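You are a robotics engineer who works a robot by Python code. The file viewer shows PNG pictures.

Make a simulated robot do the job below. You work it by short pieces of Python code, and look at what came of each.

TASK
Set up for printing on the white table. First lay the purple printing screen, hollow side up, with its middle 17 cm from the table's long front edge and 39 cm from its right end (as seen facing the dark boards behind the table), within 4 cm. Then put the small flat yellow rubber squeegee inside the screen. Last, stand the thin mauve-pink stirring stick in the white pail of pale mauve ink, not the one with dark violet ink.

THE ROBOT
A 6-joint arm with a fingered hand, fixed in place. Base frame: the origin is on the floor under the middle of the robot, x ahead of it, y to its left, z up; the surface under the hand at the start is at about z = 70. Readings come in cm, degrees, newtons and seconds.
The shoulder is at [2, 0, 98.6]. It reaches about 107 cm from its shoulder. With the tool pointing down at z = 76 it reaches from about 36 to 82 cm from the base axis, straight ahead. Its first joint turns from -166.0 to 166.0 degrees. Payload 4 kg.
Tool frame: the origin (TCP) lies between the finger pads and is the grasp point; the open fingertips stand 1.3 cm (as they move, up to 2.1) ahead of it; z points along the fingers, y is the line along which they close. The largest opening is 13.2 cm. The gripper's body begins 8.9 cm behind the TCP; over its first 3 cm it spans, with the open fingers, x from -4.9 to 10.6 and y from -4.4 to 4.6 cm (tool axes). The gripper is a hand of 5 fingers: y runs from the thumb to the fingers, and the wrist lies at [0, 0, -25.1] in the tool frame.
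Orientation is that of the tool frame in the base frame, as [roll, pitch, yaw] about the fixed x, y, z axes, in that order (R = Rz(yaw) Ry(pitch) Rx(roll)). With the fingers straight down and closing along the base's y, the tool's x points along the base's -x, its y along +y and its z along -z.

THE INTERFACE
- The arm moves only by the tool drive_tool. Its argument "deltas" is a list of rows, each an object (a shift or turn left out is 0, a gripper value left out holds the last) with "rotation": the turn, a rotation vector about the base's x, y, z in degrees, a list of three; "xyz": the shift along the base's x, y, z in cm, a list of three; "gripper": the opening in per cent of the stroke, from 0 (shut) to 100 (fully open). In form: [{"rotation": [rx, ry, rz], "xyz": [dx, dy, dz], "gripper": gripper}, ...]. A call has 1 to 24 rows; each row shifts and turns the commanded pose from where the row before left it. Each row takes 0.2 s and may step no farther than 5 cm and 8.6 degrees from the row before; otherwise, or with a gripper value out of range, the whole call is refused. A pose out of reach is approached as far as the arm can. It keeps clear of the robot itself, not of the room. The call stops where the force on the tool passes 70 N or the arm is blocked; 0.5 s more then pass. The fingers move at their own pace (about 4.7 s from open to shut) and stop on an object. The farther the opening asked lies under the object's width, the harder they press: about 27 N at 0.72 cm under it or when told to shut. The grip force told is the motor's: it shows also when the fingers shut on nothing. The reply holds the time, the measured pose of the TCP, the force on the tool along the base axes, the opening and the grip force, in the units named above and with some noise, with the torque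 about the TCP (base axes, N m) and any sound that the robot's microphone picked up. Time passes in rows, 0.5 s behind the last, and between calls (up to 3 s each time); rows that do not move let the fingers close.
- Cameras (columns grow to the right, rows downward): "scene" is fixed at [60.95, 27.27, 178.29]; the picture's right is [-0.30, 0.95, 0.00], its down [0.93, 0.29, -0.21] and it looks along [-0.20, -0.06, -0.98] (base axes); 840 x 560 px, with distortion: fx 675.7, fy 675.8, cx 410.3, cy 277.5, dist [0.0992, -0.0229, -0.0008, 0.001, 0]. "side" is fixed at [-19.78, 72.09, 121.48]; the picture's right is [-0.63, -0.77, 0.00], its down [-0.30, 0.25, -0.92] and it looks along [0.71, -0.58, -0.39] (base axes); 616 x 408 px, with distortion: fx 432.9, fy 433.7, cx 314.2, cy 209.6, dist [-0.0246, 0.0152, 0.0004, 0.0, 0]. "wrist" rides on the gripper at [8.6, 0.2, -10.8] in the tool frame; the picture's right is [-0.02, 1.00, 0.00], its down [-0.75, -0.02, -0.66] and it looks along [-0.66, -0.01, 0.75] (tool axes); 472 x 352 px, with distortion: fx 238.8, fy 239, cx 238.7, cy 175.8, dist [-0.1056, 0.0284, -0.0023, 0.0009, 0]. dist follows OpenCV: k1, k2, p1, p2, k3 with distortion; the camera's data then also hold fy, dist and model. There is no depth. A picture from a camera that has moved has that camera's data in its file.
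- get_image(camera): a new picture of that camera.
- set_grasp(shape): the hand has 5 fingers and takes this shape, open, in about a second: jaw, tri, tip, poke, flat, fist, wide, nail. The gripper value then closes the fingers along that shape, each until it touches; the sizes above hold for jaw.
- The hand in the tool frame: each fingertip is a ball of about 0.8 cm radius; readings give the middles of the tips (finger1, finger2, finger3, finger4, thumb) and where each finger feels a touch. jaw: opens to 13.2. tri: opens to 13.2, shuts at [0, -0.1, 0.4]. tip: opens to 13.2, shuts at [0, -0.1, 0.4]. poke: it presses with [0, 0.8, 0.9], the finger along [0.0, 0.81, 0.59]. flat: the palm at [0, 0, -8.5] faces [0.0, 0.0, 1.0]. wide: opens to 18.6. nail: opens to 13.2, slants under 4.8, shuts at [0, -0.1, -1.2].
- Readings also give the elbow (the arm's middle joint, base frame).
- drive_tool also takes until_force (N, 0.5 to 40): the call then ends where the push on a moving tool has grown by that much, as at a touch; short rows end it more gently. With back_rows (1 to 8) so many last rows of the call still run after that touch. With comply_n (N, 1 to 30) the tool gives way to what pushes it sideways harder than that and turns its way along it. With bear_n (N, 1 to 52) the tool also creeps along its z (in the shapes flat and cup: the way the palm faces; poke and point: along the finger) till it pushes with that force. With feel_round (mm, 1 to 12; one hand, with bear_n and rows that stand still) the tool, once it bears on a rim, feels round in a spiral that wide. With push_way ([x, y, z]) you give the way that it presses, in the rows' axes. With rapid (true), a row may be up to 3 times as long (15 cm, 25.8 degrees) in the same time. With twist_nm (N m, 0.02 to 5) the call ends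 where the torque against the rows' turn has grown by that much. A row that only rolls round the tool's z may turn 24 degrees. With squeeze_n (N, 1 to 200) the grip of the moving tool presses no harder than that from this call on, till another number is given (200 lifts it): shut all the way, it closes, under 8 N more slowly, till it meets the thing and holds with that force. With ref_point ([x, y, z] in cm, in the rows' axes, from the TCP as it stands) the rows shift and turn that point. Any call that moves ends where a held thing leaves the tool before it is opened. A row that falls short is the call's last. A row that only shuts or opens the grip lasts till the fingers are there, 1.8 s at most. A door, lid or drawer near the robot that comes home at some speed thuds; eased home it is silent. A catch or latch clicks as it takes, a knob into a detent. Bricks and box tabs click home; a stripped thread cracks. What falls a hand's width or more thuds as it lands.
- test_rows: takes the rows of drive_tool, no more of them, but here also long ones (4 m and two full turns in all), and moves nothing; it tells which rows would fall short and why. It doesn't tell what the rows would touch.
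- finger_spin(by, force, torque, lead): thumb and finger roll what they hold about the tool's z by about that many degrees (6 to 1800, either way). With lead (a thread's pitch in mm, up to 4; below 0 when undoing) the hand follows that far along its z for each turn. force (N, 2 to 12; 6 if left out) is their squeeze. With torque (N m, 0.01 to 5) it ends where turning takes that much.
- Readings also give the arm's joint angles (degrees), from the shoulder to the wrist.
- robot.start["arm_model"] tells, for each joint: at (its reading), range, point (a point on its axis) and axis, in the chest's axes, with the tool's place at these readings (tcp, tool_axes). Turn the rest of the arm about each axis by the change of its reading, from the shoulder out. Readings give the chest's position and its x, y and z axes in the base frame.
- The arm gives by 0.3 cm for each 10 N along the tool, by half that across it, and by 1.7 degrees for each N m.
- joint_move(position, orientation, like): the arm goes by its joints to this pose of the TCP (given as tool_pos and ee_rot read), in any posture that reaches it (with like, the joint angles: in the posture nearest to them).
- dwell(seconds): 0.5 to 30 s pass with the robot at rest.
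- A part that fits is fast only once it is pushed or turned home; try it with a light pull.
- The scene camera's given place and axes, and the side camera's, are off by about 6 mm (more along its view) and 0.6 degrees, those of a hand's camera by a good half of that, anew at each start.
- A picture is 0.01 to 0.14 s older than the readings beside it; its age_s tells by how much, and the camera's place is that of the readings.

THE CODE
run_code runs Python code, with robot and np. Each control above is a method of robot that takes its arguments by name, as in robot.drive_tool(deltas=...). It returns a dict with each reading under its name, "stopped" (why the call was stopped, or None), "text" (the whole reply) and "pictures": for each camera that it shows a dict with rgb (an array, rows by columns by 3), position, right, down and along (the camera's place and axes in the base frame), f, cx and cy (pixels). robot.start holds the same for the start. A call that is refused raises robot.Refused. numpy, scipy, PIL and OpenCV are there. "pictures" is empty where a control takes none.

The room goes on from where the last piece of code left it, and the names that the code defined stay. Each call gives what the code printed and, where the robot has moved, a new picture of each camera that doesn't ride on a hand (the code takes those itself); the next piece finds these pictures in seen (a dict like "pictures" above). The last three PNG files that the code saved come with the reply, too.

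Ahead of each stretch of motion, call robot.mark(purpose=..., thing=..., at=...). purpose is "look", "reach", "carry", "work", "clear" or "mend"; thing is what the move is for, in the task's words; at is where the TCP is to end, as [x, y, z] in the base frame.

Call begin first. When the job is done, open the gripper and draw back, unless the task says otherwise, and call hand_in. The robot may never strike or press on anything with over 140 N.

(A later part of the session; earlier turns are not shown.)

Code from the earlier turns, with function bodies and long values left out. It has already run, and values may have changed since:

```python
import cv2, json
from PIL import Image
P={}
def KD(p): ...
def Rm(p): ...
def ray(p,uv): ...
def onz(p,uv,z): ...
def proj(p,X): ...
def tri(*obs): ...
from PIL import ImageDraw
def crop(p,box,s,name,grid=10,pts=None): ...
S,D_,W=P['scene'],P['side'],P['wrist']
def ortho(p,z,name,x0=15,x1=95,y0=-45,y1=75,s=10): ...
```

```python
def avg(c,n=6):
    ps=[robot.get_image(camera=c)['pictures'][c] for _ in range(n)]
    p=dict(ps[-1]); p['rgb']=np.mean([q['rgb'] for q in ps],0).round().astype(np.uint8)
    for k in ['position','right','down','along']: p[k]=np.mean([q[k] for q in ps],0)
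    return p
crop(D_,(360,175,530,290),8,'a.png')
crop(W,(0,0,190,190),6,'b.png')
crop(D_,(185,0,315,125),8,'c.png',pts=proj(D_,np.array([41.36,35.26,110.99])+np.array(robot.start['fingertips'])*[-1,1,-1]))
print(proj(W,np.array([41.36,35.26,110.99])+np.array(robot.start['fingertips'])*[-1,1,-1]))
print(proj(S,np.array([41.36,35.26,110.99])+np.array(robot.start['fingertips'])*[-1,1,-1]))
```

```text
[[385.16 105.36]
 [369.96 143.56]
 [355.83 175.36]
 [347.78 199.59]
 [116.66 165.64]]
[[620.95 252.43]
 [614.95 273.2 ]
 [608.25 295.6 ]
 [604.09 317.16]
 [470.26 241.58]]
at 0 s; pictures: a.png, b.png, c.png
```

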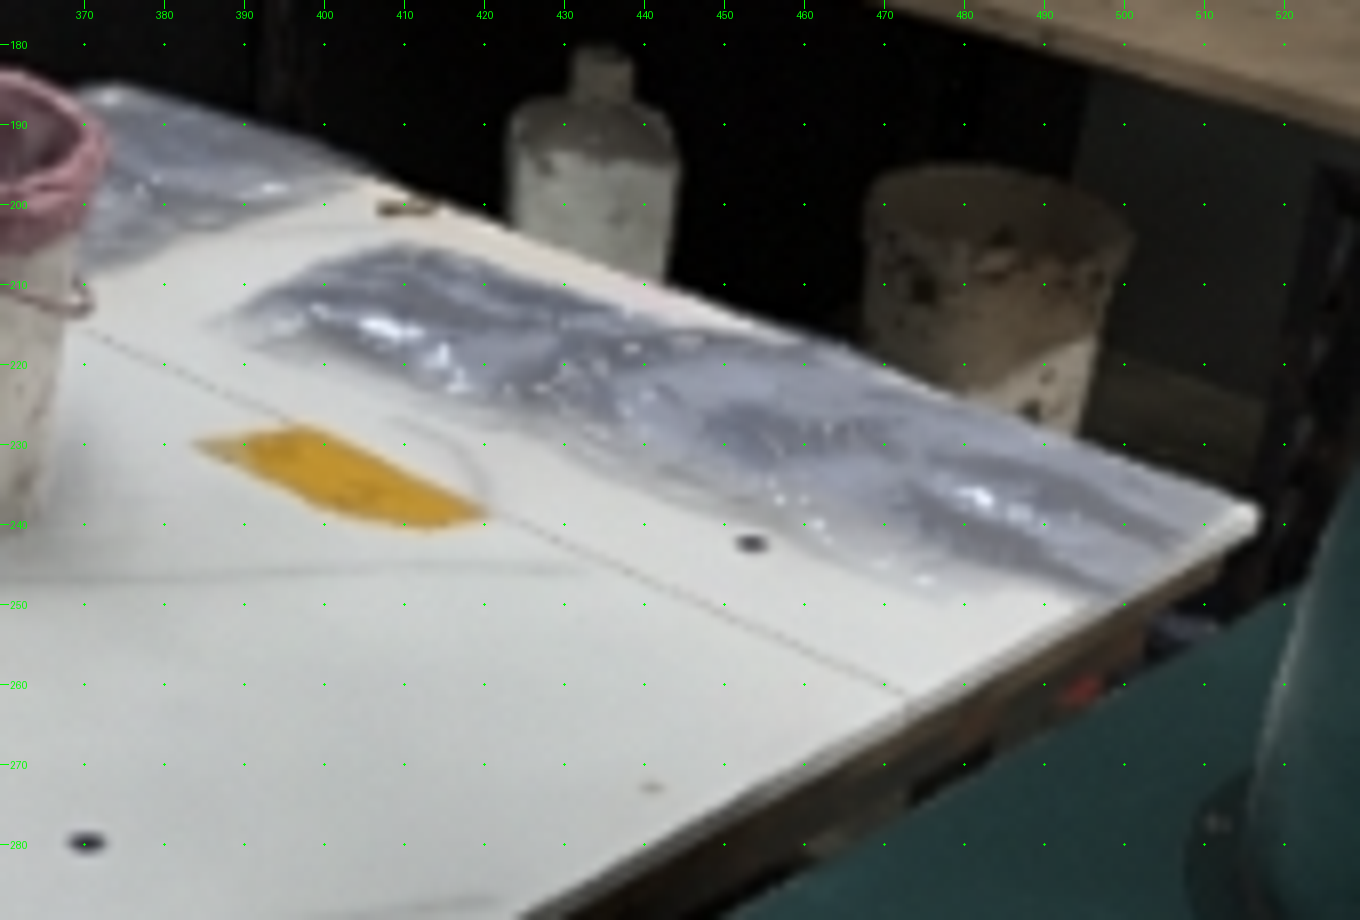

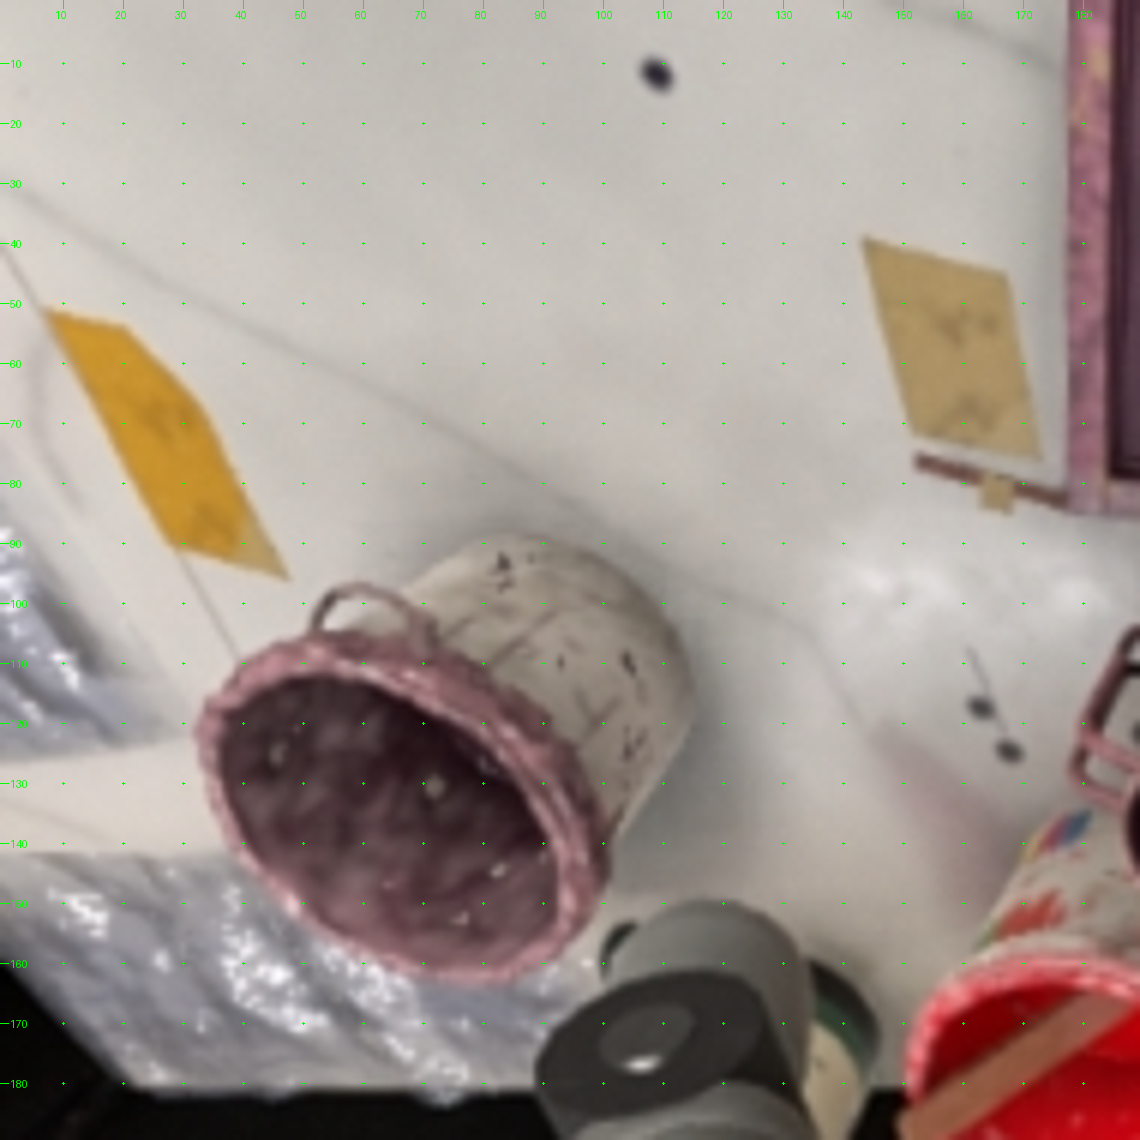

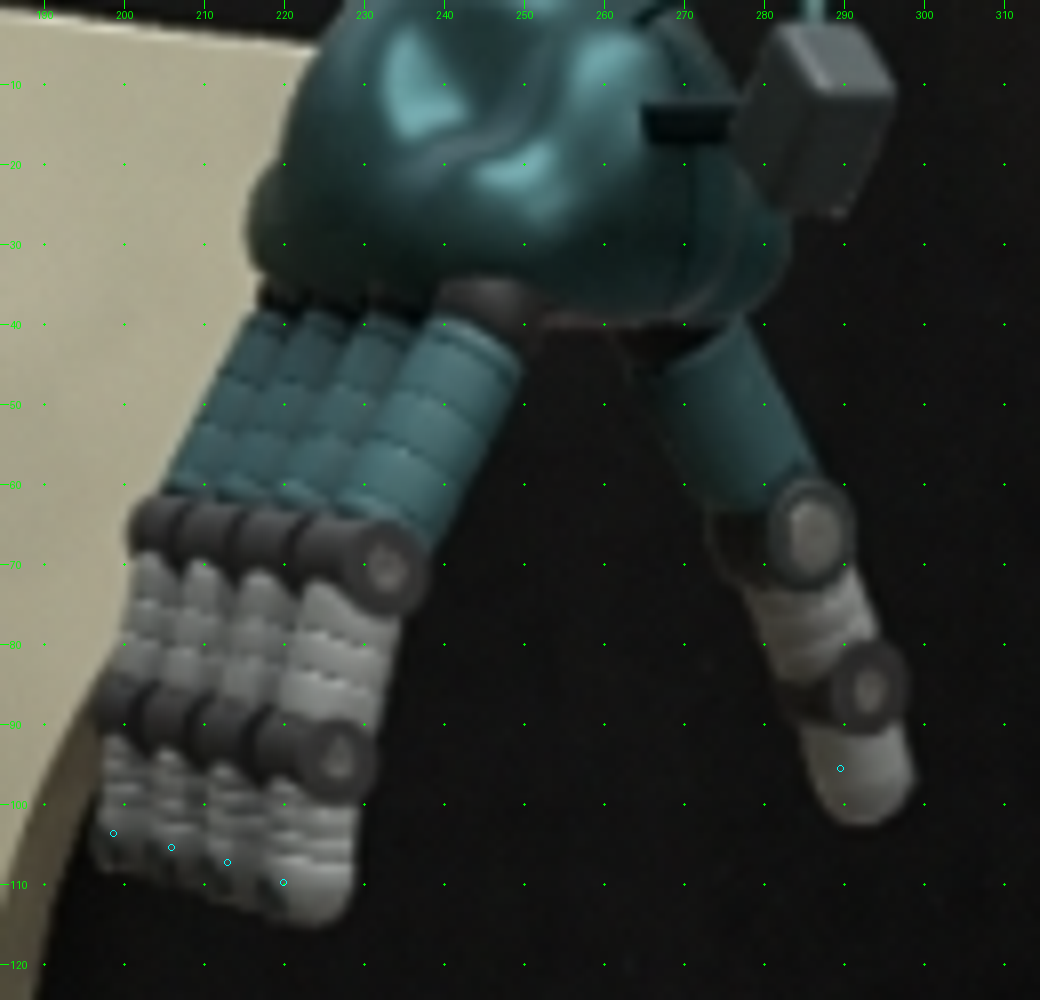

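```python
from scipy.optimize import least_squares
from scipy.spatial.transform import Rotation as Ro
IM={'S':('scene',S),'D':('side',D_),'W0':('wrist',W)}
# name: (on table?, obs)
OB={
'd1':(1,{'S':(186.3,195),'D':(453.4,242.4)}),
'd2':(1,{'S':(288.2,181),'D':(441,272.9)}),
'd3':(1,{'D':(370.2,279.7),'W0':(108.8,11.8)}),
'd4':(1,{'S':(416,236.3),'D':(358,304.3)}),
'd5':(1,{'S':(351,392.3),'D':(288.7,249.6),'W0':(163,117.3)}),
'd6':(1,{'S':(352,406.3),'D':(281.7,247.7),'W0':(167.7,124.8)}),
'd7':(1,{'S':(43,318.8),'D':(410.3,200.5)}),
'y1':(1,{'S':(202,239.3),'D':(421,238.8),'W0':(7,51)}),
'y2':(1,{'S':(180.3,287),'D':(397.5,227.6),'W0':(28,90.5)}),
'y3':(1,{'S':(203,304.5),'D':(383,229.8),'W0':(48,96.3)}),
't1':(1,{'S':(380.5,287.7),'D':(336.3,278),'W0':(143.2,38.8)}),
't2':(1,{'S':(405.3,303.3),'W0':(167.2,45)}),
't3':(1,{'S':(395,340.5),'W0':(173.3,76.3)}),
'l1':(1,{'S':(591,334.5),'D':(196.3,350),'W0':(320,23)}),
'sFR':(0,{'S':(402,346),'D':(291,260.5),'W0':(177.5,84.5)}),
'sFL':(0,{'S':(495.5,390.5),'D':(223.5,278.3),'W0':(253.5,94.5)}),
'sNR':(0,{'S':(461,223.5),'D':(345.5,313)}),
'p1':(0,{'S':(447.5,325.5),'D':(284.5,287.5),'W0':(204,54)}),
'p2':(0,{'S':(481,341.5),'D':(258,295),'W0':(234.5,58)}),
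'p3':(0,{'S':(472,273),'D':(305.5,311.5)}),
'p4':(0,{'S':(505,288),'D':(278,321),'W0':(240.5,3.5)}),
'q1':(0,{'S':(593,356.8),'D':(182.3,338.5),'W0':(322.3,43)}),
'q2':(0,{'S':(602.7,380.7),'D':(163,334),'W0':(330.3,60)}),
'q3':(0,{'S':(637.8,368.2),'D':(143.2,356.7),'W0':(357.3,42.5)}),
'q4':(0,{'S':(627.7,344.7),'D':(163.7,361.7),'W0':(349.7,24.3)}),
'k1':(0,{'S':(138,461.5),'D':(316.5,152.5)}),
'k2':(0,{'S':(263,498.7),'D':(267,162)}),
'lid':(0,{'S':(200.7,480.5),'D':(292.3,158.2)}),
'pail':(0,{'S':(236,336.5),'D':(347,190.5)}),
}
FIX=[('D',np.array([41.34,27.67,110.69]),(292.3,96.3),1.0),('D',np.array([37.84,42.71,110.44]),(222.8,109.8),1.0),('S',np.array([41.34,27.67,110.69]),(471.5,239),1.5)]
CI={'scene':0,'side':1,'wrist':2}
def adj(p,c,cal=None):
    cal=CAL if cal is None else cal
    v=cal[CI[c]*6:CI[c]*6+6]; R=Rm(p); q=dict(p)
    q['position']=p['position']+R.T@v[:3]
    R2=Ro.from_rotvec(np.radians(v[3:])).as_matrix()@R
    q['right'],q['down'],q['along']=R2; return q
def BA(zt=(70,0.4)):
    names=list(OB); X0=np.array([tri(*[(IM[k][1],uv) for k,uv in OB[n][1].items()])[0] for n in names])
    sig=np.array([.4,.4,.7,.4,.4,.4]*2+[.22,.22,.35,.22,.22,.22])
    def res(v):
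        cal=v[:18]; z=v[18]; X=v[19:].reshape(-1,3); r=list(cal/sig)+[(z-zt[0])/zt[1]]
        cams={k:adj(p,c,cal) for k,(c,p) in IM.items()}
        for k in cams:
            idx=[i for i,n in enumerate(names) if k in OB[n][1]]
            if idx: r+=list(((proj(cams[k],X[idx])-np.array([OB[names[i]][1][k] for i in idx]))/0.5).ravel())
        for n,x in zip(names,X):
            if OB[n][0]: r.append((x[2]-z)/0.04)
        for k,x,uv,s in FIX: r+=list((proj(cams[k],x)[0]-uv)/s)
        return np.array(r)
    o=least_squares(res,np.r_[np.zeros(18),70,X0.ravel()],loss='soft_l1')
    print('rms',np.sqrt(np.mean(o.fun**2)),'max',abs(o.fun).max(),'ztab',o.x[18]); print(o.x[:18].reshape(3,6))
    return o.x[:18],o.x[18],dict(zip(names,o.x[19:].reshape(-1,3)))
CAL,ZT,PT=BA()
for n in PT: print(n,PT[n])
Sa,Da,Wa=adj(S,'scene'),adj(D_,'side'),adj(W,'wrist')
for uv in [(116.5,121),(232,155),(300,174),(460,220),(630,269),(835,324)]: print('front',onz(Sa,uv,ZT))
for uv in [(82,200),(60,250),(38,303),(20,345)]: print('right',onz(Sa,uv,ZT))
```

```text
rms 0.37577870319115897 max 1.848459349973861 ztab 69.90279534118216
[[-0.16 -0.04 -0.01  0.18  0.02 -0.74]
 [-0.16 -0.26  0.16  0.11  0.14  0.44]
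 [ 0.1   0.02 -0.23  0.01  0.05  0.33]]
d1 [ 35.79 -19.72  69.9 ]
d2 [28.54 -4.36 69.9 ]
d3 [36.58 10.4  69.9 ]
d4 [31.65 19.03 69.9 ]
d5 [59.08 16.42 69.9 ]
d6 [61.1  17.21 69.9 ]
d7 [ 61.64 -33.74  69.91]
y1 [ 42.27 -14.62  69.9 ]
y2 [ 50.83 -15.13  69.9 ]
y3 [ 52.46 -10.72  69.9 ]
t1 [41.66 15.93 69.91]
t2 [42.99 20.56 69.9 ]
t3 [49.29 20.71 69.9 ]
l1 [39.41 50.47 69.91]
sFR [50.11 22.18 72.86]
sFL [52.55 37.89 73.05]
sNR [28.31 25.65 72.73]
p1 [44.7  28.04 70.88]
p2 [45.63 33.95 70.95]
p3 [35.29 29.6  70.87]
p4 [36.18 35.38 70.84]
q1 [42.88 51.4  70.61]
q2 [46.08 53.66 70.69]
q3 [42.62 58.42 70.58]
q4 [39.46 56.14 70.48]
k1 [75.13 -5.15 87.77]
k2 [75.05 11.62 88.05]
lid [75.21  3.21 87.56]
pail [56.45 -0.27 82.65]
front [ 26.86 -35.26  69.9 ]
front [ 26.93 -14.86  69.9 ]
front [26.82 -2.84 69.9 ]
front [26.9  25.28 69.9 ]
front [27.16 53.97 69.9 ]
front [26.98 85.74 69.9 ]
right [ 41.55 -35.51  69.9 ]
right [ 50.46 -35.61  69.9 ]
right [ 59.5  -35.47  69.9 ]
right [ 66.43 -35.4   69.9 ]
at 0 s; pictures: none, as the robot has not moved
```

```python
Dv=adj(avg('side',10),'side'); Sv=adj(avg('scene',10),'scene'); Wv=adj(avg('wrist',10),'wrist')
def gam(p,g=0.55):
    q=dict(p); q['rgb']=(255*(p['rgb']/255.)**g).astype(np.uint8); return q
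NL=PT['sNR']+PT['sFL']-PT['sFR']; print(NL)
pts=[[c[0],c[1],z] for c in (NL,PT['sNR'],PT['sFL']) for z in (69.9,70.9,72.9)]
crop(gam(Dv),(215,270,360,365),9,'a.png',pts=proj(Dv,pts))
def circ(c,r,z,n=24): a=np.linspace(0,2*np.pi,n,endpoint=False); return np.c_[c[0]+r*np.cos(a),c[1]+r*np.sin(a),np.full(n,z)]
pc=PT['pail']; C=np.r_[circ(pc,5.2,69.9),circ(pc,6.6,82.6)]
crop(Dv,(305,170,390,255),11,'b.png',pts=proj(Dv,C))
crop(Wv,(20,75,130,175),10,'c.png',pts=proj(Wv,C))
```

```text
[30.74 41.36 72.91]
at 0 s; pictures: a.png, b.png, c.png
```

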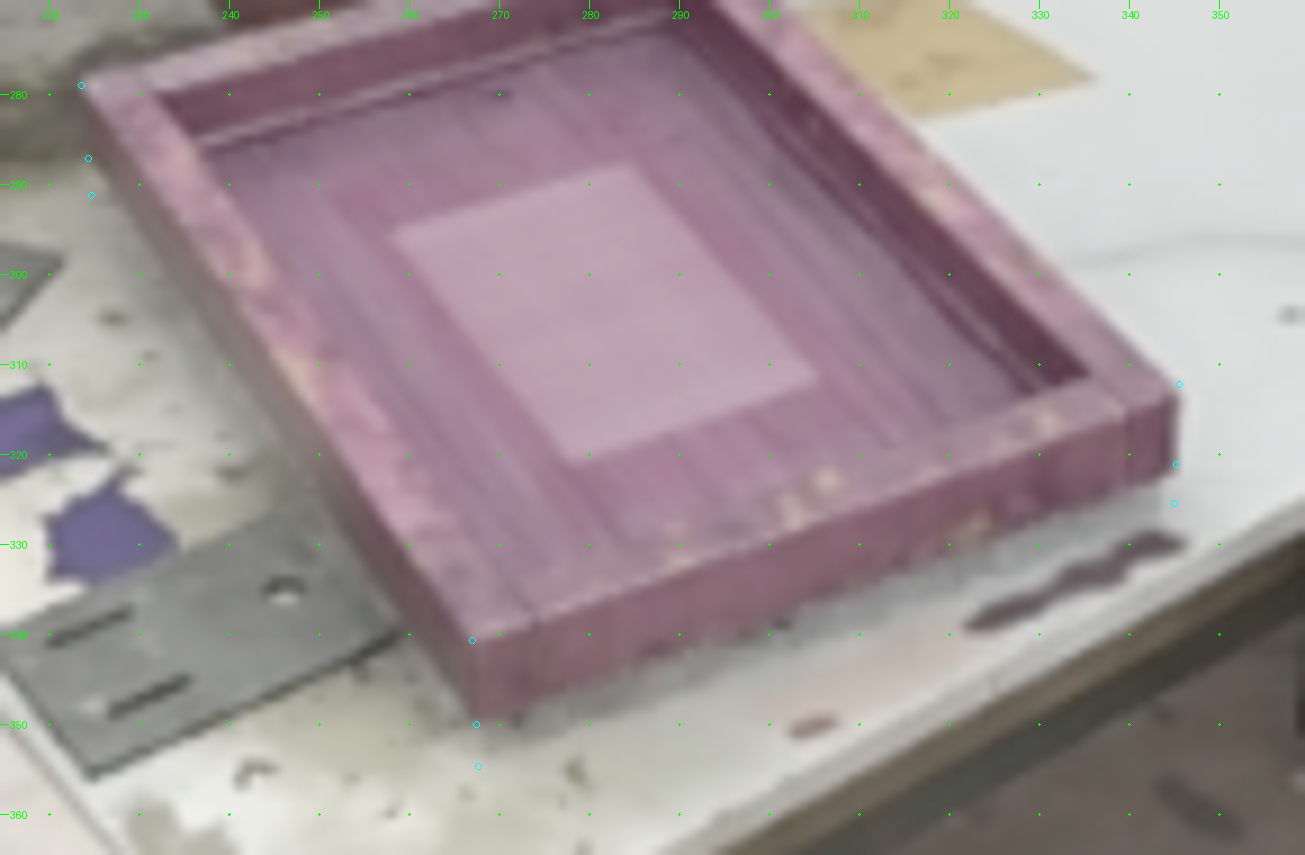

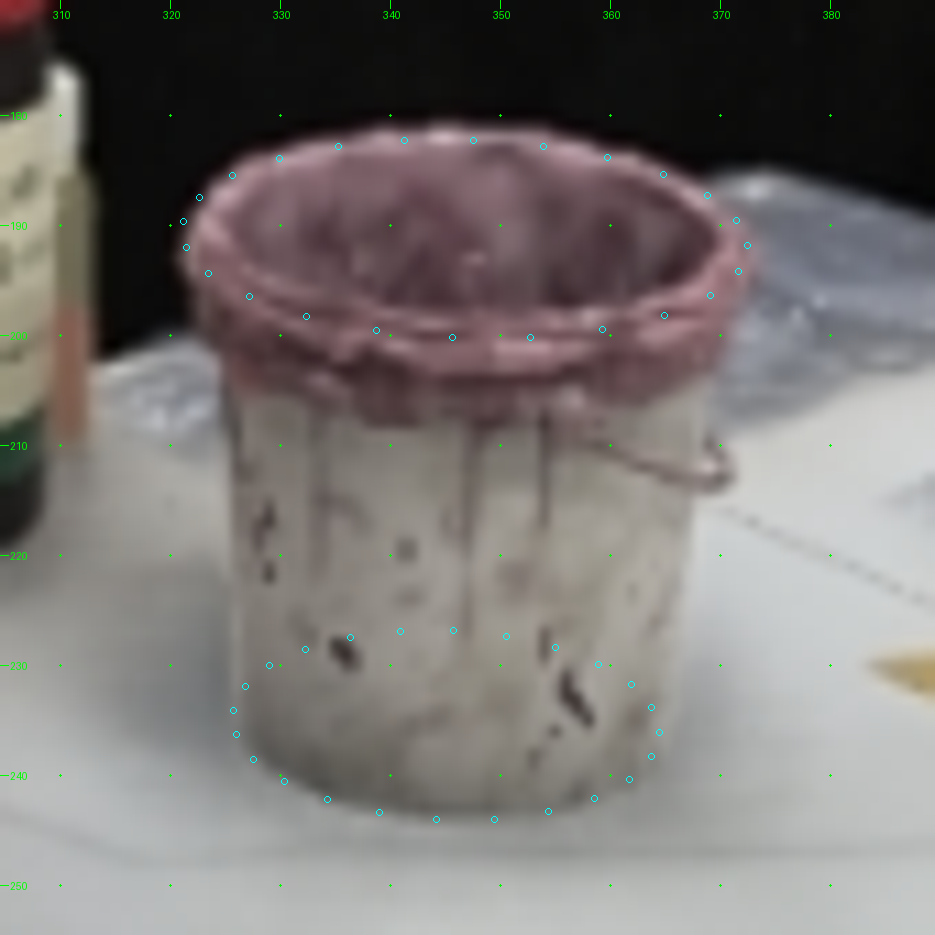

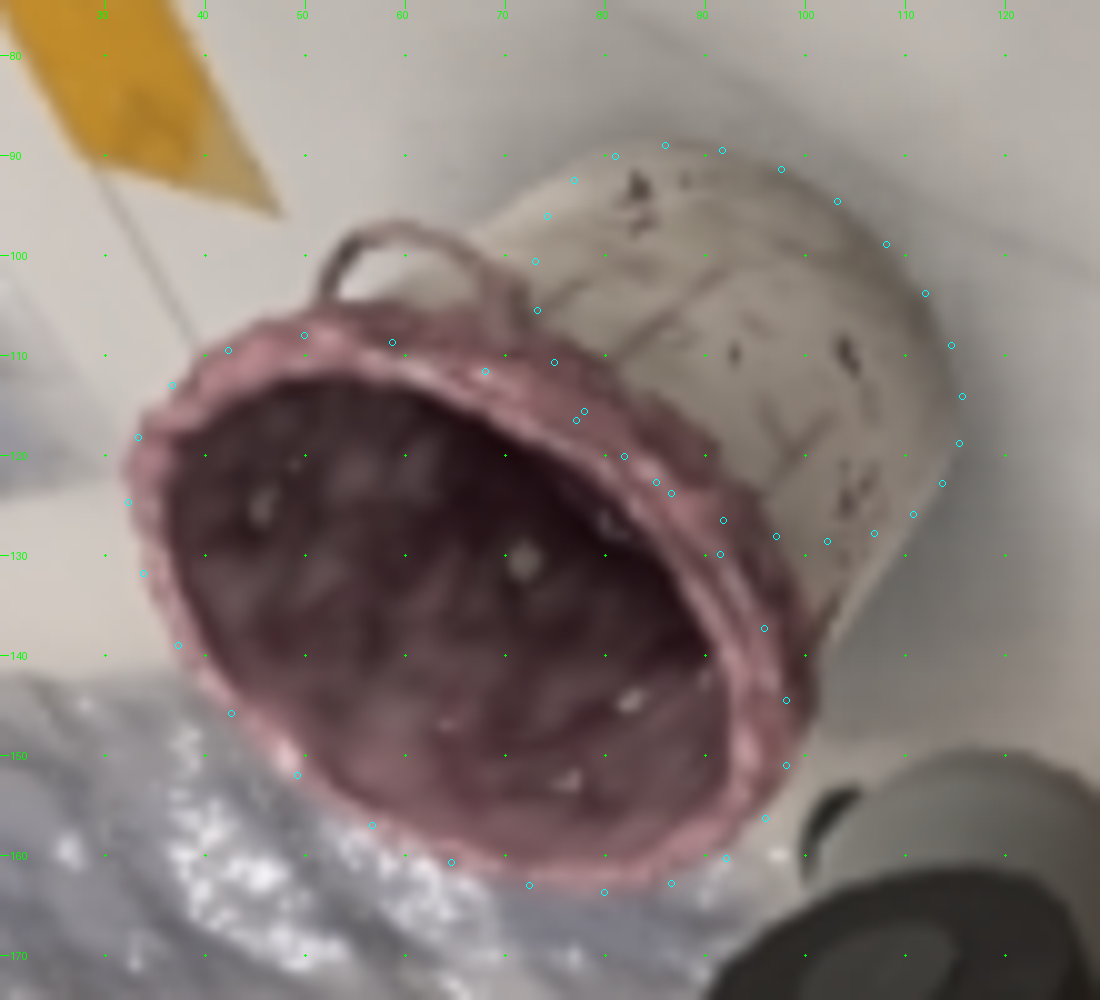

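```python
from scipy.spatial.transform import Slerp
from scipy.interpolate import PchipInterpolator
R0=Ro.from_euler('xyz',[-180,0,-180],degrees=True)
def yaw(a): return Ro.from_euler('z',a,degrees=True)*R0
ST={'r':robot.start}
def cur(): r=ST['r']; return np.array(r['tool_pos'],float),Ro.from_euler('xyz',r['ee_rot'],degrees=True)
def rows_from(poses,g=None):
    out=[]
    for i,((p0,r0),(p1,r1)) in enumerate(zip(poses[:-1],poses[1:])):
        d={'xyz':[float(v) for v in np.array(p1)-p0],'rotation':[float(v) for v in (r1*r0.inv()).as_rotvec(degrees=True)]}
        gi=g[i] if isinstance(g,(list,np.ndarray)) else g
        if gi is not None: d['gripper']=float(gi)
        out.append(d)
    return out
def ease(t): return 0.5-0.5*np.cos(np.pi*np.clip(t,0,1))
def path(way,n,ts=None,start=None):
    w=[start or cur()]+[(np.array(p,float),r) for p,r in way]
    if ts is None:
        L=[0]+[max(np.linalg.norm(b[0]-a[0]),(b[1]*a[1].inv()).magnitude()*57.3/1.7) for a,b in zip(w[:-1],w[1:])]; ts=np.cumsum(L)/sum(L)
    f=PchipInterpolator(ts,np.array([p for p,_ in w])); s=Slerp(ts,Ro.concatenate([r for _,r in w]))
    u=np.linspace(0,1,n+1); u=np.clip(0.75*ease(u)+0.25*u,0,ts[-1])
    return [(f(t),s(t)) for t in u]
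def drive(rows,**k):
    r=robot.drive_tool(deltas=rows,**k); ST['r']=r; print(r['text']); return r
sc=(PT['sNR']+PT['sFL'])/2; print(sc)
def u(a): return np.array([np.cos(np.radians(a)),np.sin(np.radians(a))])
def tcp_of(c,a): return np.array(c[:2])+7.27*u(a+90)+1.0*u(a)
def rdist(c,a,p):
    d=np.array(p)-c[:2]; l=np.array([abs(d@u(a))-11.05,abs(d@u(a+90))-7.95]); return np.linalg.norm(np.maximum(l,0))+min(l.max(),0)
g0=tcp_of(sc,-9); print(g0)
for c,a in [((42.7,3.9),66),((42.8,4.3),62),((42.8,4.6),58)]:
    g1=tcp_of(c,a); print(c,a,g1,'pail gap',rdist(np.array(c),a,(56.45,-.3))-5.3,'err',np.linalg.norm(np.array(c)-(43.9,3.5)))
    print(robot.test_rows(deltas=rows_from([cur(),(np.r_[g0,72.7],yaw(-9)),(np.r_[g0,75.5],yaw(-9)),(np.r_[g1,74.5],yaw(a)),(np.r_[g1,71.5],yaw(a))]))['text'])
```

```text
[40.43 31.77 72.89]
[42.55 38.79]
(42.7, 3.9) 66 [36.47  7.77] pail gap 1.0195439435041216 err 1.2649110640673475
every row is in reach
fingertips at the last pose, as now bent (base frame): [[28.3, 7.5, 71.0], [29.2, 9.6, 71.0], [30.2, 11.8, 71.0], [31.1, 13.9, 71.0], [43.4, 4.6, 71.2]]
(42.8, 4.3) 62 [36.85  8.6 ] pail gap 0.9618038313394539 err 1.3601470508735454
every row is in reach
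fingertips at the last pose, as now bent (base frame): [[28.7, 8.9, 71.0], [29.8, 11.0, 71.0], [30.9, 13.1, 71.0], [32.0, 15.1, 71.0], [43.6, 5.0, 71.2]]
(42.8, 4.6) 58 [37.16  9.3 ] pail gap 0.9224609072779231 err 1.5556349186104053
every row is in reach
fingertips at the last pose, as now bent (base frame): [[29.0, 10.2, 71.0], [30.3, 12.2, 71.0], [31.5, 14.2, 71.0], [32.8, 16.1, 71.0], [43.6, 5.2, 71.2]]
at 0 s; pictures: scene, side
```

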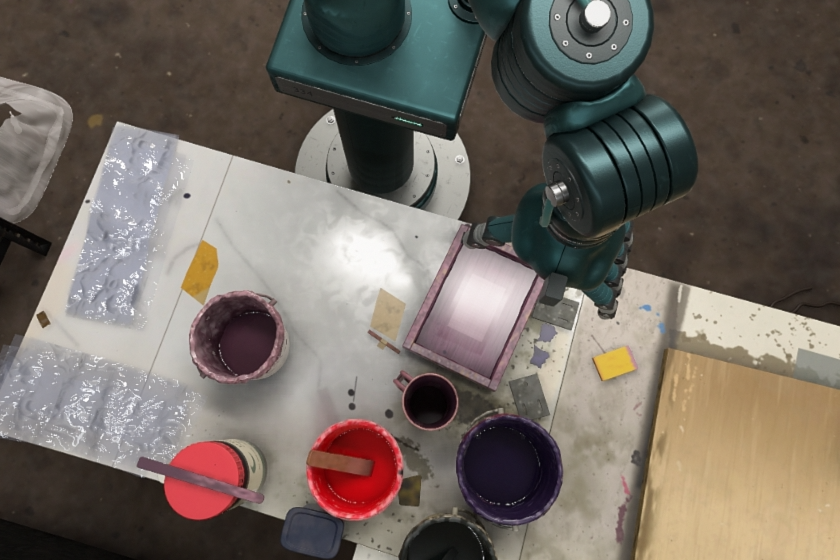

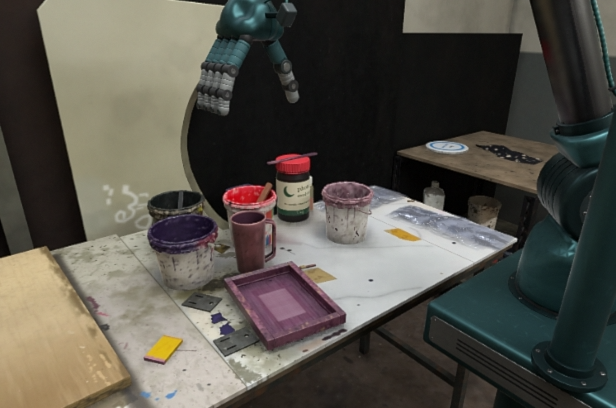

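```python
robot.mark(purpose='reach',thing='purple printing screen',at=[42.55,38.8,72.7])
r=drive(rows_from(path([(np.r_[g0,79],yaw(-9))],15),g=27))
def wshot(key,n=3):
    p=avg('wrist',n); IM[key]=('wrist',p); return adj(p,'wrist')
Wc=wshot('W1')
rail=[np.r_[sc[:2]+s*u(-9)+w*u(81),72.9] for s in np.linspace(-11.05,11.05,11) for w in (6.6,7.95)]
crop(Wc,(0,0,472,352),3,'a.png',grid=20,pts=proj(Wc,rail+[PT[k] for k in ('p1','p2','p3','p4','q1','q2','q3','q4','sFR','l1')]))
```

```text
t: 3.4
tool_pos: [42.69, 38.69, 79.03]
ee_rot: [-179.7, 0.1, 170.9]
force: [0.1, 0.1, -0.4]
wrist_torque: [0.0, -0.02, 0.0]
grip_width: 3.55
grip_force: 0.1
shape: jaw
fingertips: [[3.54, 2.62, 0.61], [1.22, 2.63, 0.53], [-1.18, 2.59, 0.59], [-3.51, 2.55, 0.61], [-0.04, -2.89, 0.21]]
joint angles: [-43.7, 39.9, 0.0, 104.7, 0.2, 35.6, -37.4]
elbow: [25.51, 22.58, 130.97]
joints allow a turn about the tool's z of: [210.0, -130.0]
chest position: [0.07, 0.01, 98.51]
chest axes: [[1.0, 0.0, 0.0], [0.0, 1.0, 0.0], [0.0, 0.0, 1.0]]
at 3 s; pictures: scene, side, a.png
```

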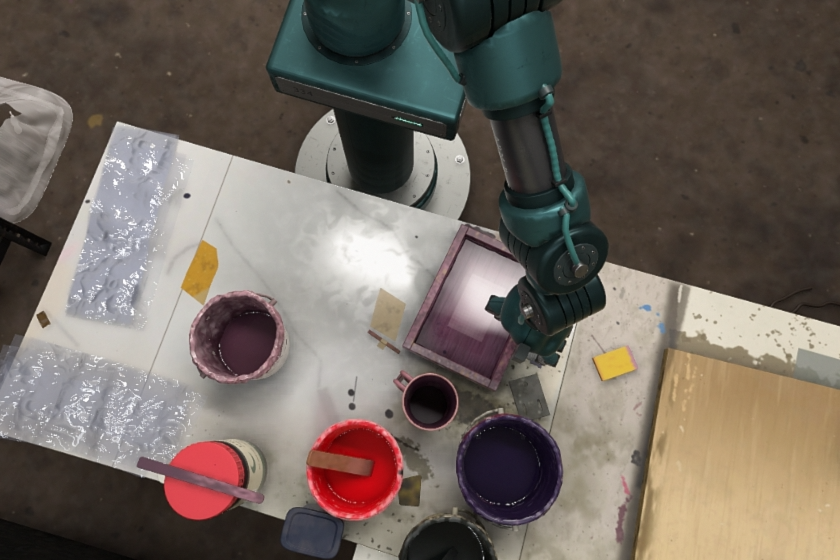

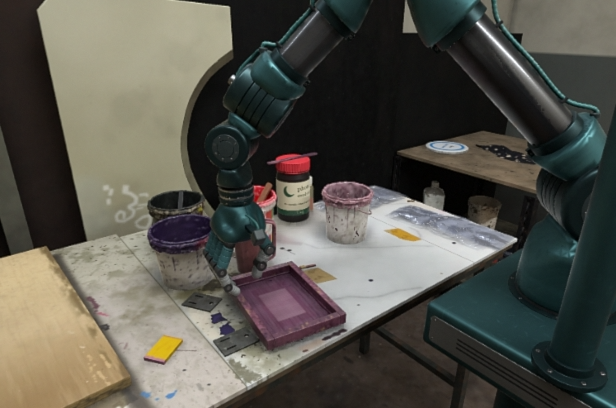

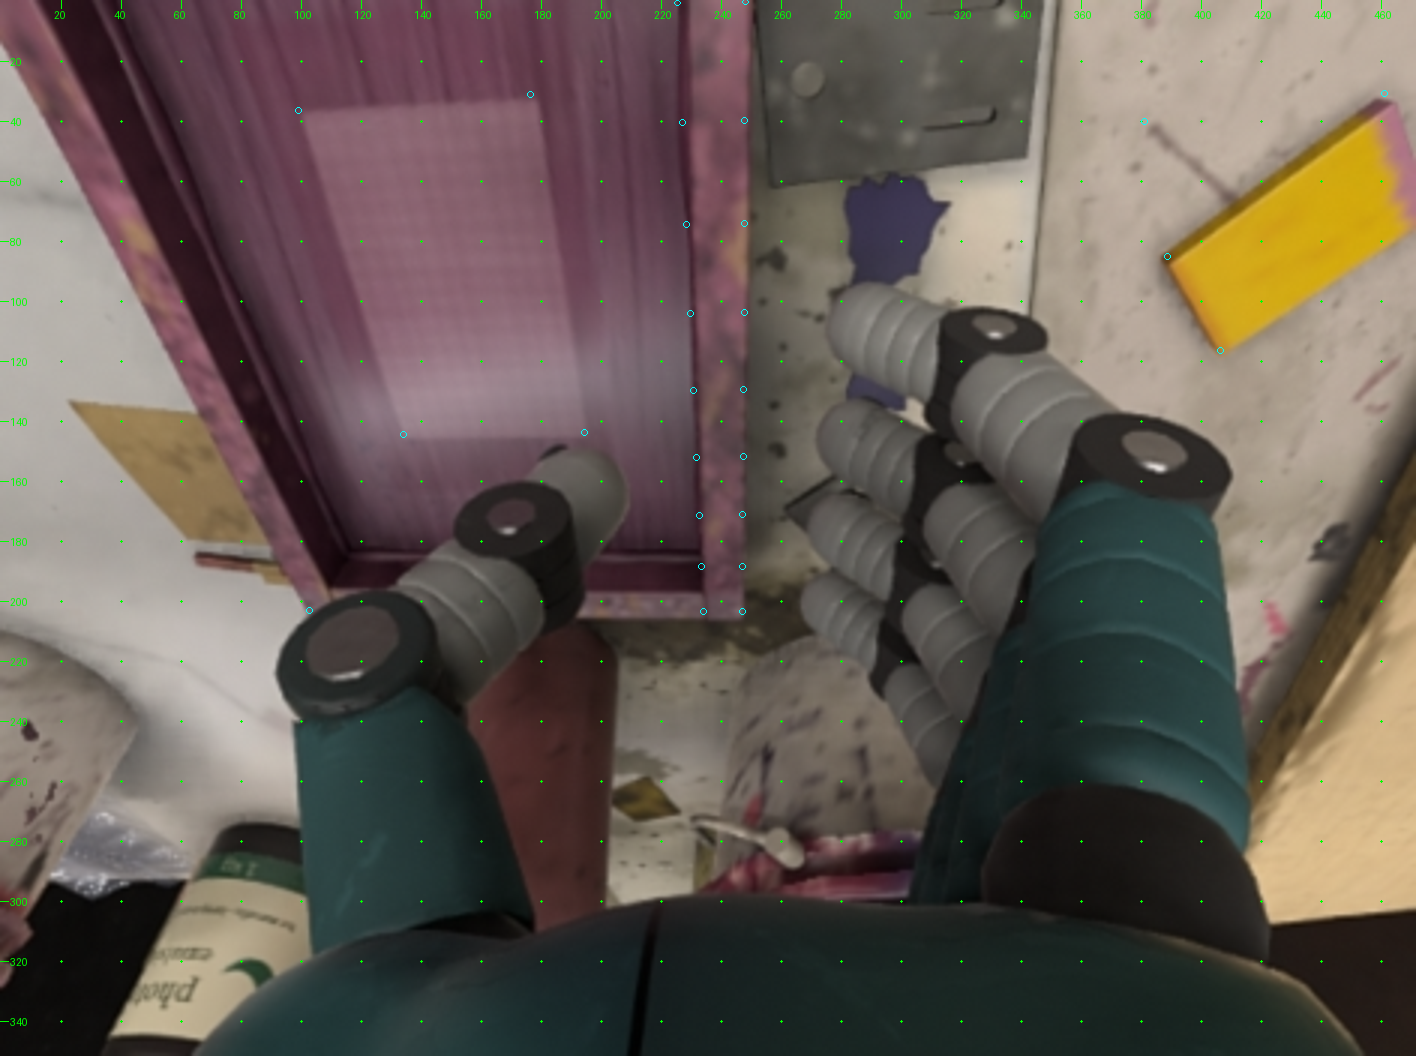

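```python
crop(Wc,(370,20,472,130),9,'a.png')
crop(Wc,(10,20,260,215),5,'b.png')
```

```text
at 3 s; pictures: a.png, b.png
```

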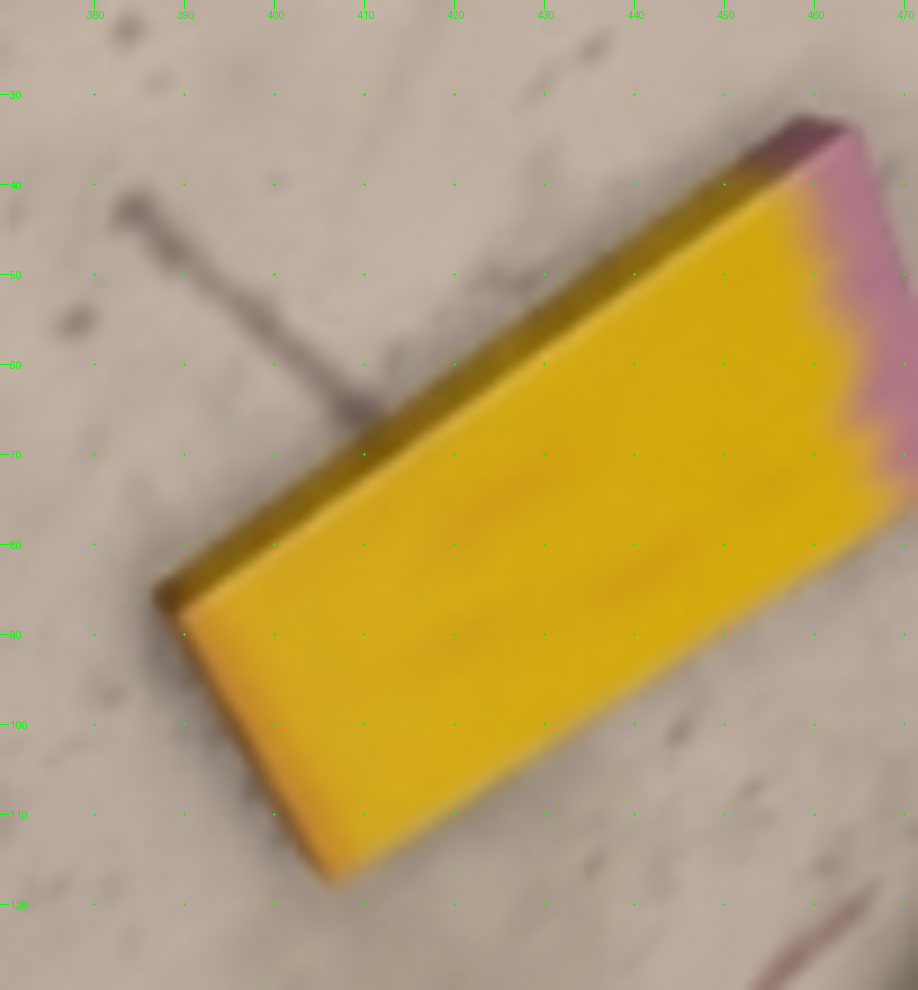

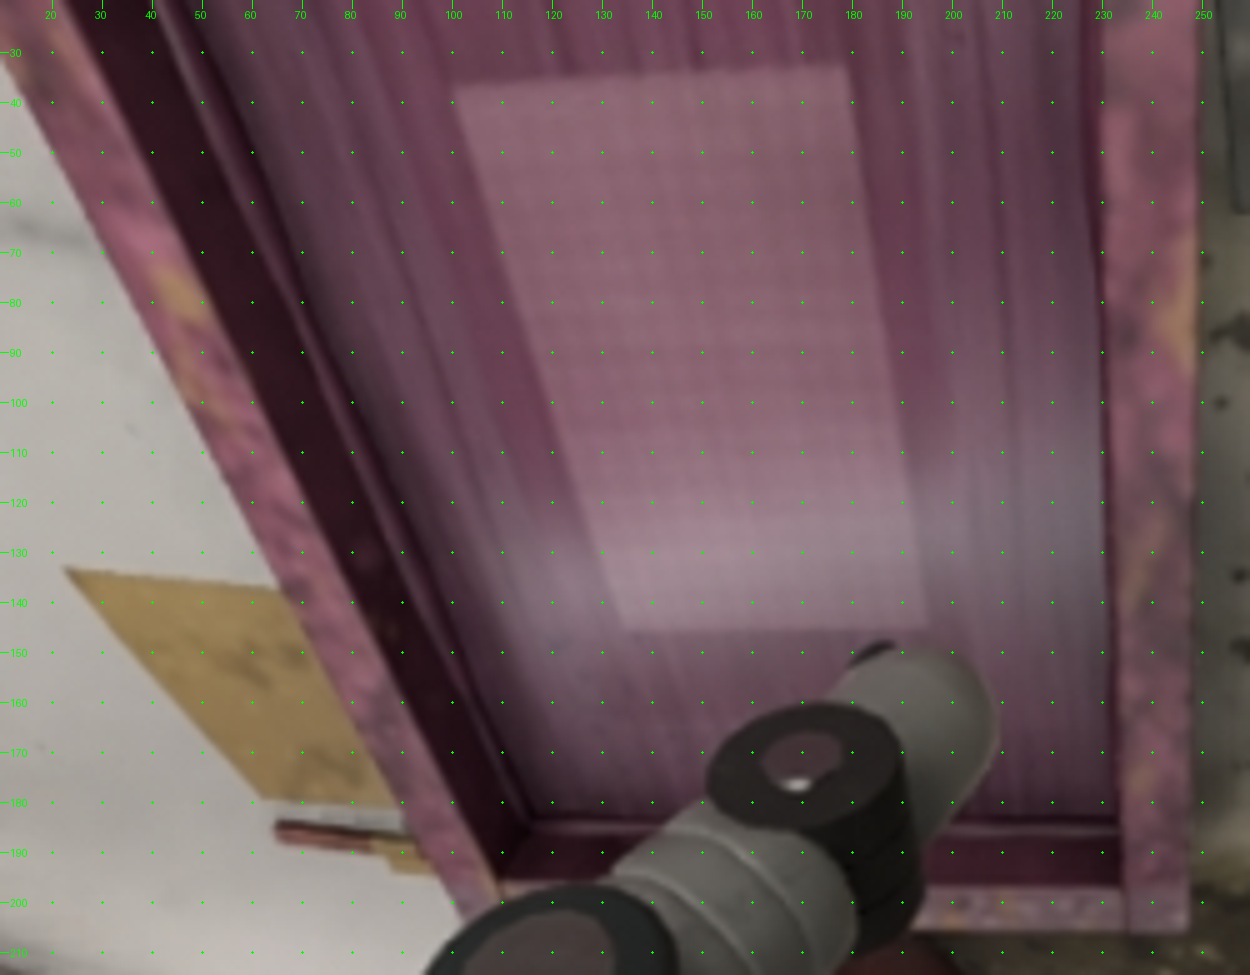

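```python
for n,uv in {'p3':(100,37),'p4':(179,32.5),'p1':(134.3,145.5),'p2':(195,145.2),'t1':(22.5,133),'sFL':(247.5,205.8),'q1':(389.3,88),'q2':(406.5,118),'q4':(465.2,33.7),'l1':(383.3,41.8)}.items(): OB[n][1]['W1']=uv
CAL,ZT,PT=BA()
for n in ['sFR','sFL','sNR','p1','p2','p3','p4','q1','q2','q3','q4','k1','k2','pail']: print(n,PT[n])
Wc=adj(IM['W1'][1],'wrist'); zt=np.mean([PT[k][2] for k in ('sFR','sFL','sNR')])
for uv in [(229.7,25),(249.7,25),(231,100),(248.7,100),(233.5,180),(247.7,180)]:
    X=onz(Wc,uv,zt); print(X,(X[:2]-g0)@u(81))
```

```text
rms 0.4856838127882007 max 2.070408454315718 ztab 70.00229172618839
[[-0.26 -0.12  0.17  0.28 -0.06 -0.83]
 [-0.29 -0.26  0.41  0.06  0.12  0.28]
 [ 0.01 -0.03 -0.18  0.18 -0.03  0.23]]
sFR [50.19 22.23 72.99]
sFL [52.65 37.88 73.21]
sNR [28.45 25.74 72.82]
p1 [44.79 28.05 70.99]
p2 [45.75 33.96 71.09]
p3 [35.39 29.69 70.96]
p4 [36.34 35.47 70.91]
q1 [43.08 51.36 70.75]
q2 [46.24 53.61 70.78]
q3 [42.78 58.39 70.73]
q4 [39.63 56.14 70.83]
k1 [75.07 -5.07 87.86]
k2 [75.02 11.64 88.17]
pail [56.46 -0.17 82.73]
[36.27 39.27 73.01] -0.5067791321501641
[36.49 40.49 73.01] 0.7315981135370999
[41.14 38.4  73.01] -0.60991471800326
[41.37 39.69 73.01] 0.699359254689936
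[49.02 37.07 73.01] -0.6877789360739419
[49.25 38.41 73.01] 0.666503397279587
at 3 s; pictures: none, as the robot has not moved
```

```python
gp=np.r_[g0+0.1*u(81),72.42]
r=drive(rows_from(path([(gp,yaw(-9.2))],6),g=27),until_force=6)
if r['stopped'] is None:
    r=drive([{'gripper':0}],squeeze_n=35)
Wc=wshot('W2'); crop(Wc,(0,0,472,352),2,'a.png',grid=40)
```

```text
t: 6.5
tool_pos: [42.29, 39.04, 72.5]
ee_rot: [179.8, -0.2, 171.1]
force: [-0.6, -0.8, 3.3]
wrist_torque: [-0.09, -0.01, -0.02]
grip_width: 3.55
grip_force: 0.0
shape: jaw
fingertips: [[3.54, 2.62, 0.61], [1.22, 2.63, 0.53], [-1.18, 2.59, 0.59], [-3.51, 2.55, 0.61], [-0.04, -2.89, 0.21]]
touch: [-, -, -, -, [-0.32, -3.28, 1.51]]
joint angles: [-43.8, 46.1, 0.0, 105.3, -0.3, 28.5, -37.0]
elbow: [27.67, 24.5, 127.15]
joints allow a turn about the tool's z of: [210.0, -130.0]
chest position: [0.07, 0.01, 98.51]
chest axes: [[1.0, 0.0, 0.0], [0.0, 1.0, 0.0], [0.0, 0.0, 1.0]]
t: 8.6
tool_pos: [42.56, 38.97, 72.43]
ee_rot: [179.7, -0.2, 171.1]
force: [0.1, 0.2, 1.0]
mean force: [-0.1, -0.23, 2.89]
wrist_torque: [0.01, -0.05, 0.01]
grip_width: 1.08
grip_force: 27.0
shape: jaw
fingertips: [[3.57, 1.02, 0.46], [1.17, 1.03, 0.43], [-1.19, 1.02, 0.56], [-3.48, 1.06, 0.56], [-0.03, -1.56, 0.24]]
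touch: [[3.48, 0.47, 0.55], [1.19, 0.53, 0.44], [-1.26, 0.51, 0.57], [-3.54, 0.51, 0.51], [0.0, -1.0, 0.29]]
joint angles: [-43.8, 46.2, 0.0, 105.4, -0.3, 28.4, -37.0]
elbow: [27.9, 24.44, 126.95]
joints allow a turn about the tool's z of: [210.0, -130.0]
chest position: [0.07, 0.01, 98.51]
chest axes: [[1.0, 0.0, 0.0], [0.0, 1.0, 0.0], [0.0, 0.0, 1.0]]
at 9 s; pictures: scene, side, a.png
```

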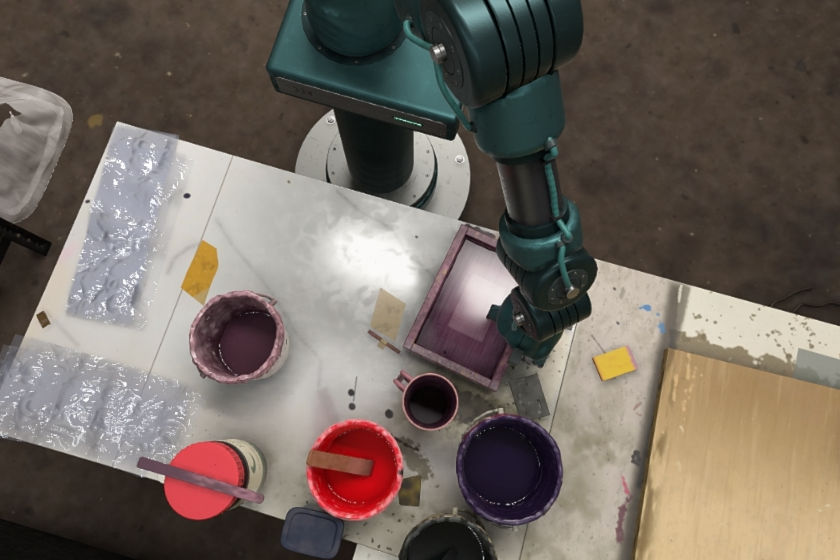

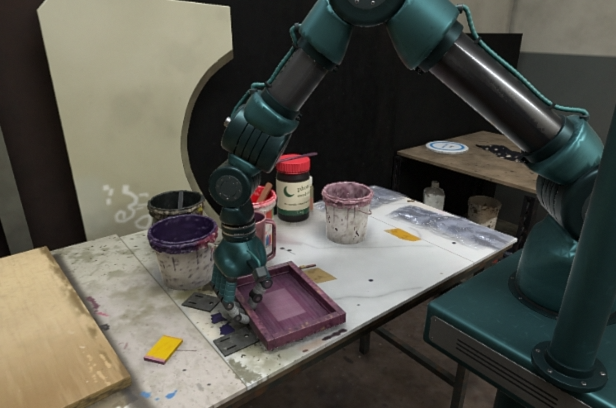

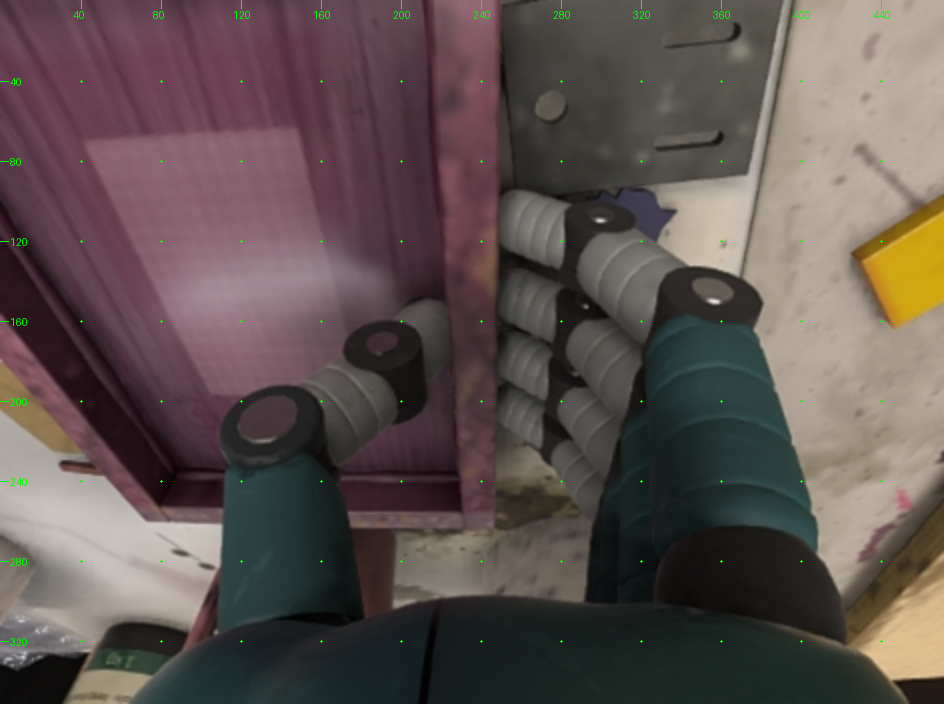

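```python
AF=64; CF=np.array([42.75,4.1]); g1=tcp_of(CF,AF)
robot.mark(purpose='carry',thing='purple printing screen',at=[float(g1[0]),float(g1[1]),72.0])
p,R=cur()
r=drive(rows_from(path([(p+[-0.3,0,3.0],R)],5)))
Wc=wshot('W3'); crop(Wc,(0,0,472,352),2,'a.png',grid=40)
Dv=adj(avg('side',4),'side'); crop(gam(Dv,0.7),(195,240,365,365),7,'b.png')
```

```text
t: 9.9
tool_pos: [42.12, 38.94, 75.54]
ee_rot: [179.6, -0.1, 171.1]
force: [0.5, -0.2, -1.1]
wrist_torque: [0.1, -0.08, 0.01]
grip_width: 1.07
grip_force: 26.7
shape: jaw
fingertips: [[3.57, 1.02, 0.46], [1.17, 1.03, 0.43], [-1.19, 1.02, 0.56], [-3.52, 1.06, 0.55], [-0.03, -1.56, 0.24]]
touch: [[3.52, 0.48, 0.52], [1.07, 0.54, 0.53], [-1.22, 0.46, 0.49], [-3.5, 0.53, 0.47], [0.0, -0.98, 0.24]]
joint angles: [-43.8, 42.9, 0.0, 106.0, -0.4, 30.9, -36.9]
elbow: [26.51, 23.46, 129.04]
joints allow a turn about the tool's z of: [210.0, -130.0]
chest position: [0.07, 0.01, 98.51]
chest axes: [[1.0, 0.0, 0.0], [0.0, 1.0, 0.0], [0.0, 0.0, 1.0]]
at 10 s; pictures: scene, side, a.png, b.png
```

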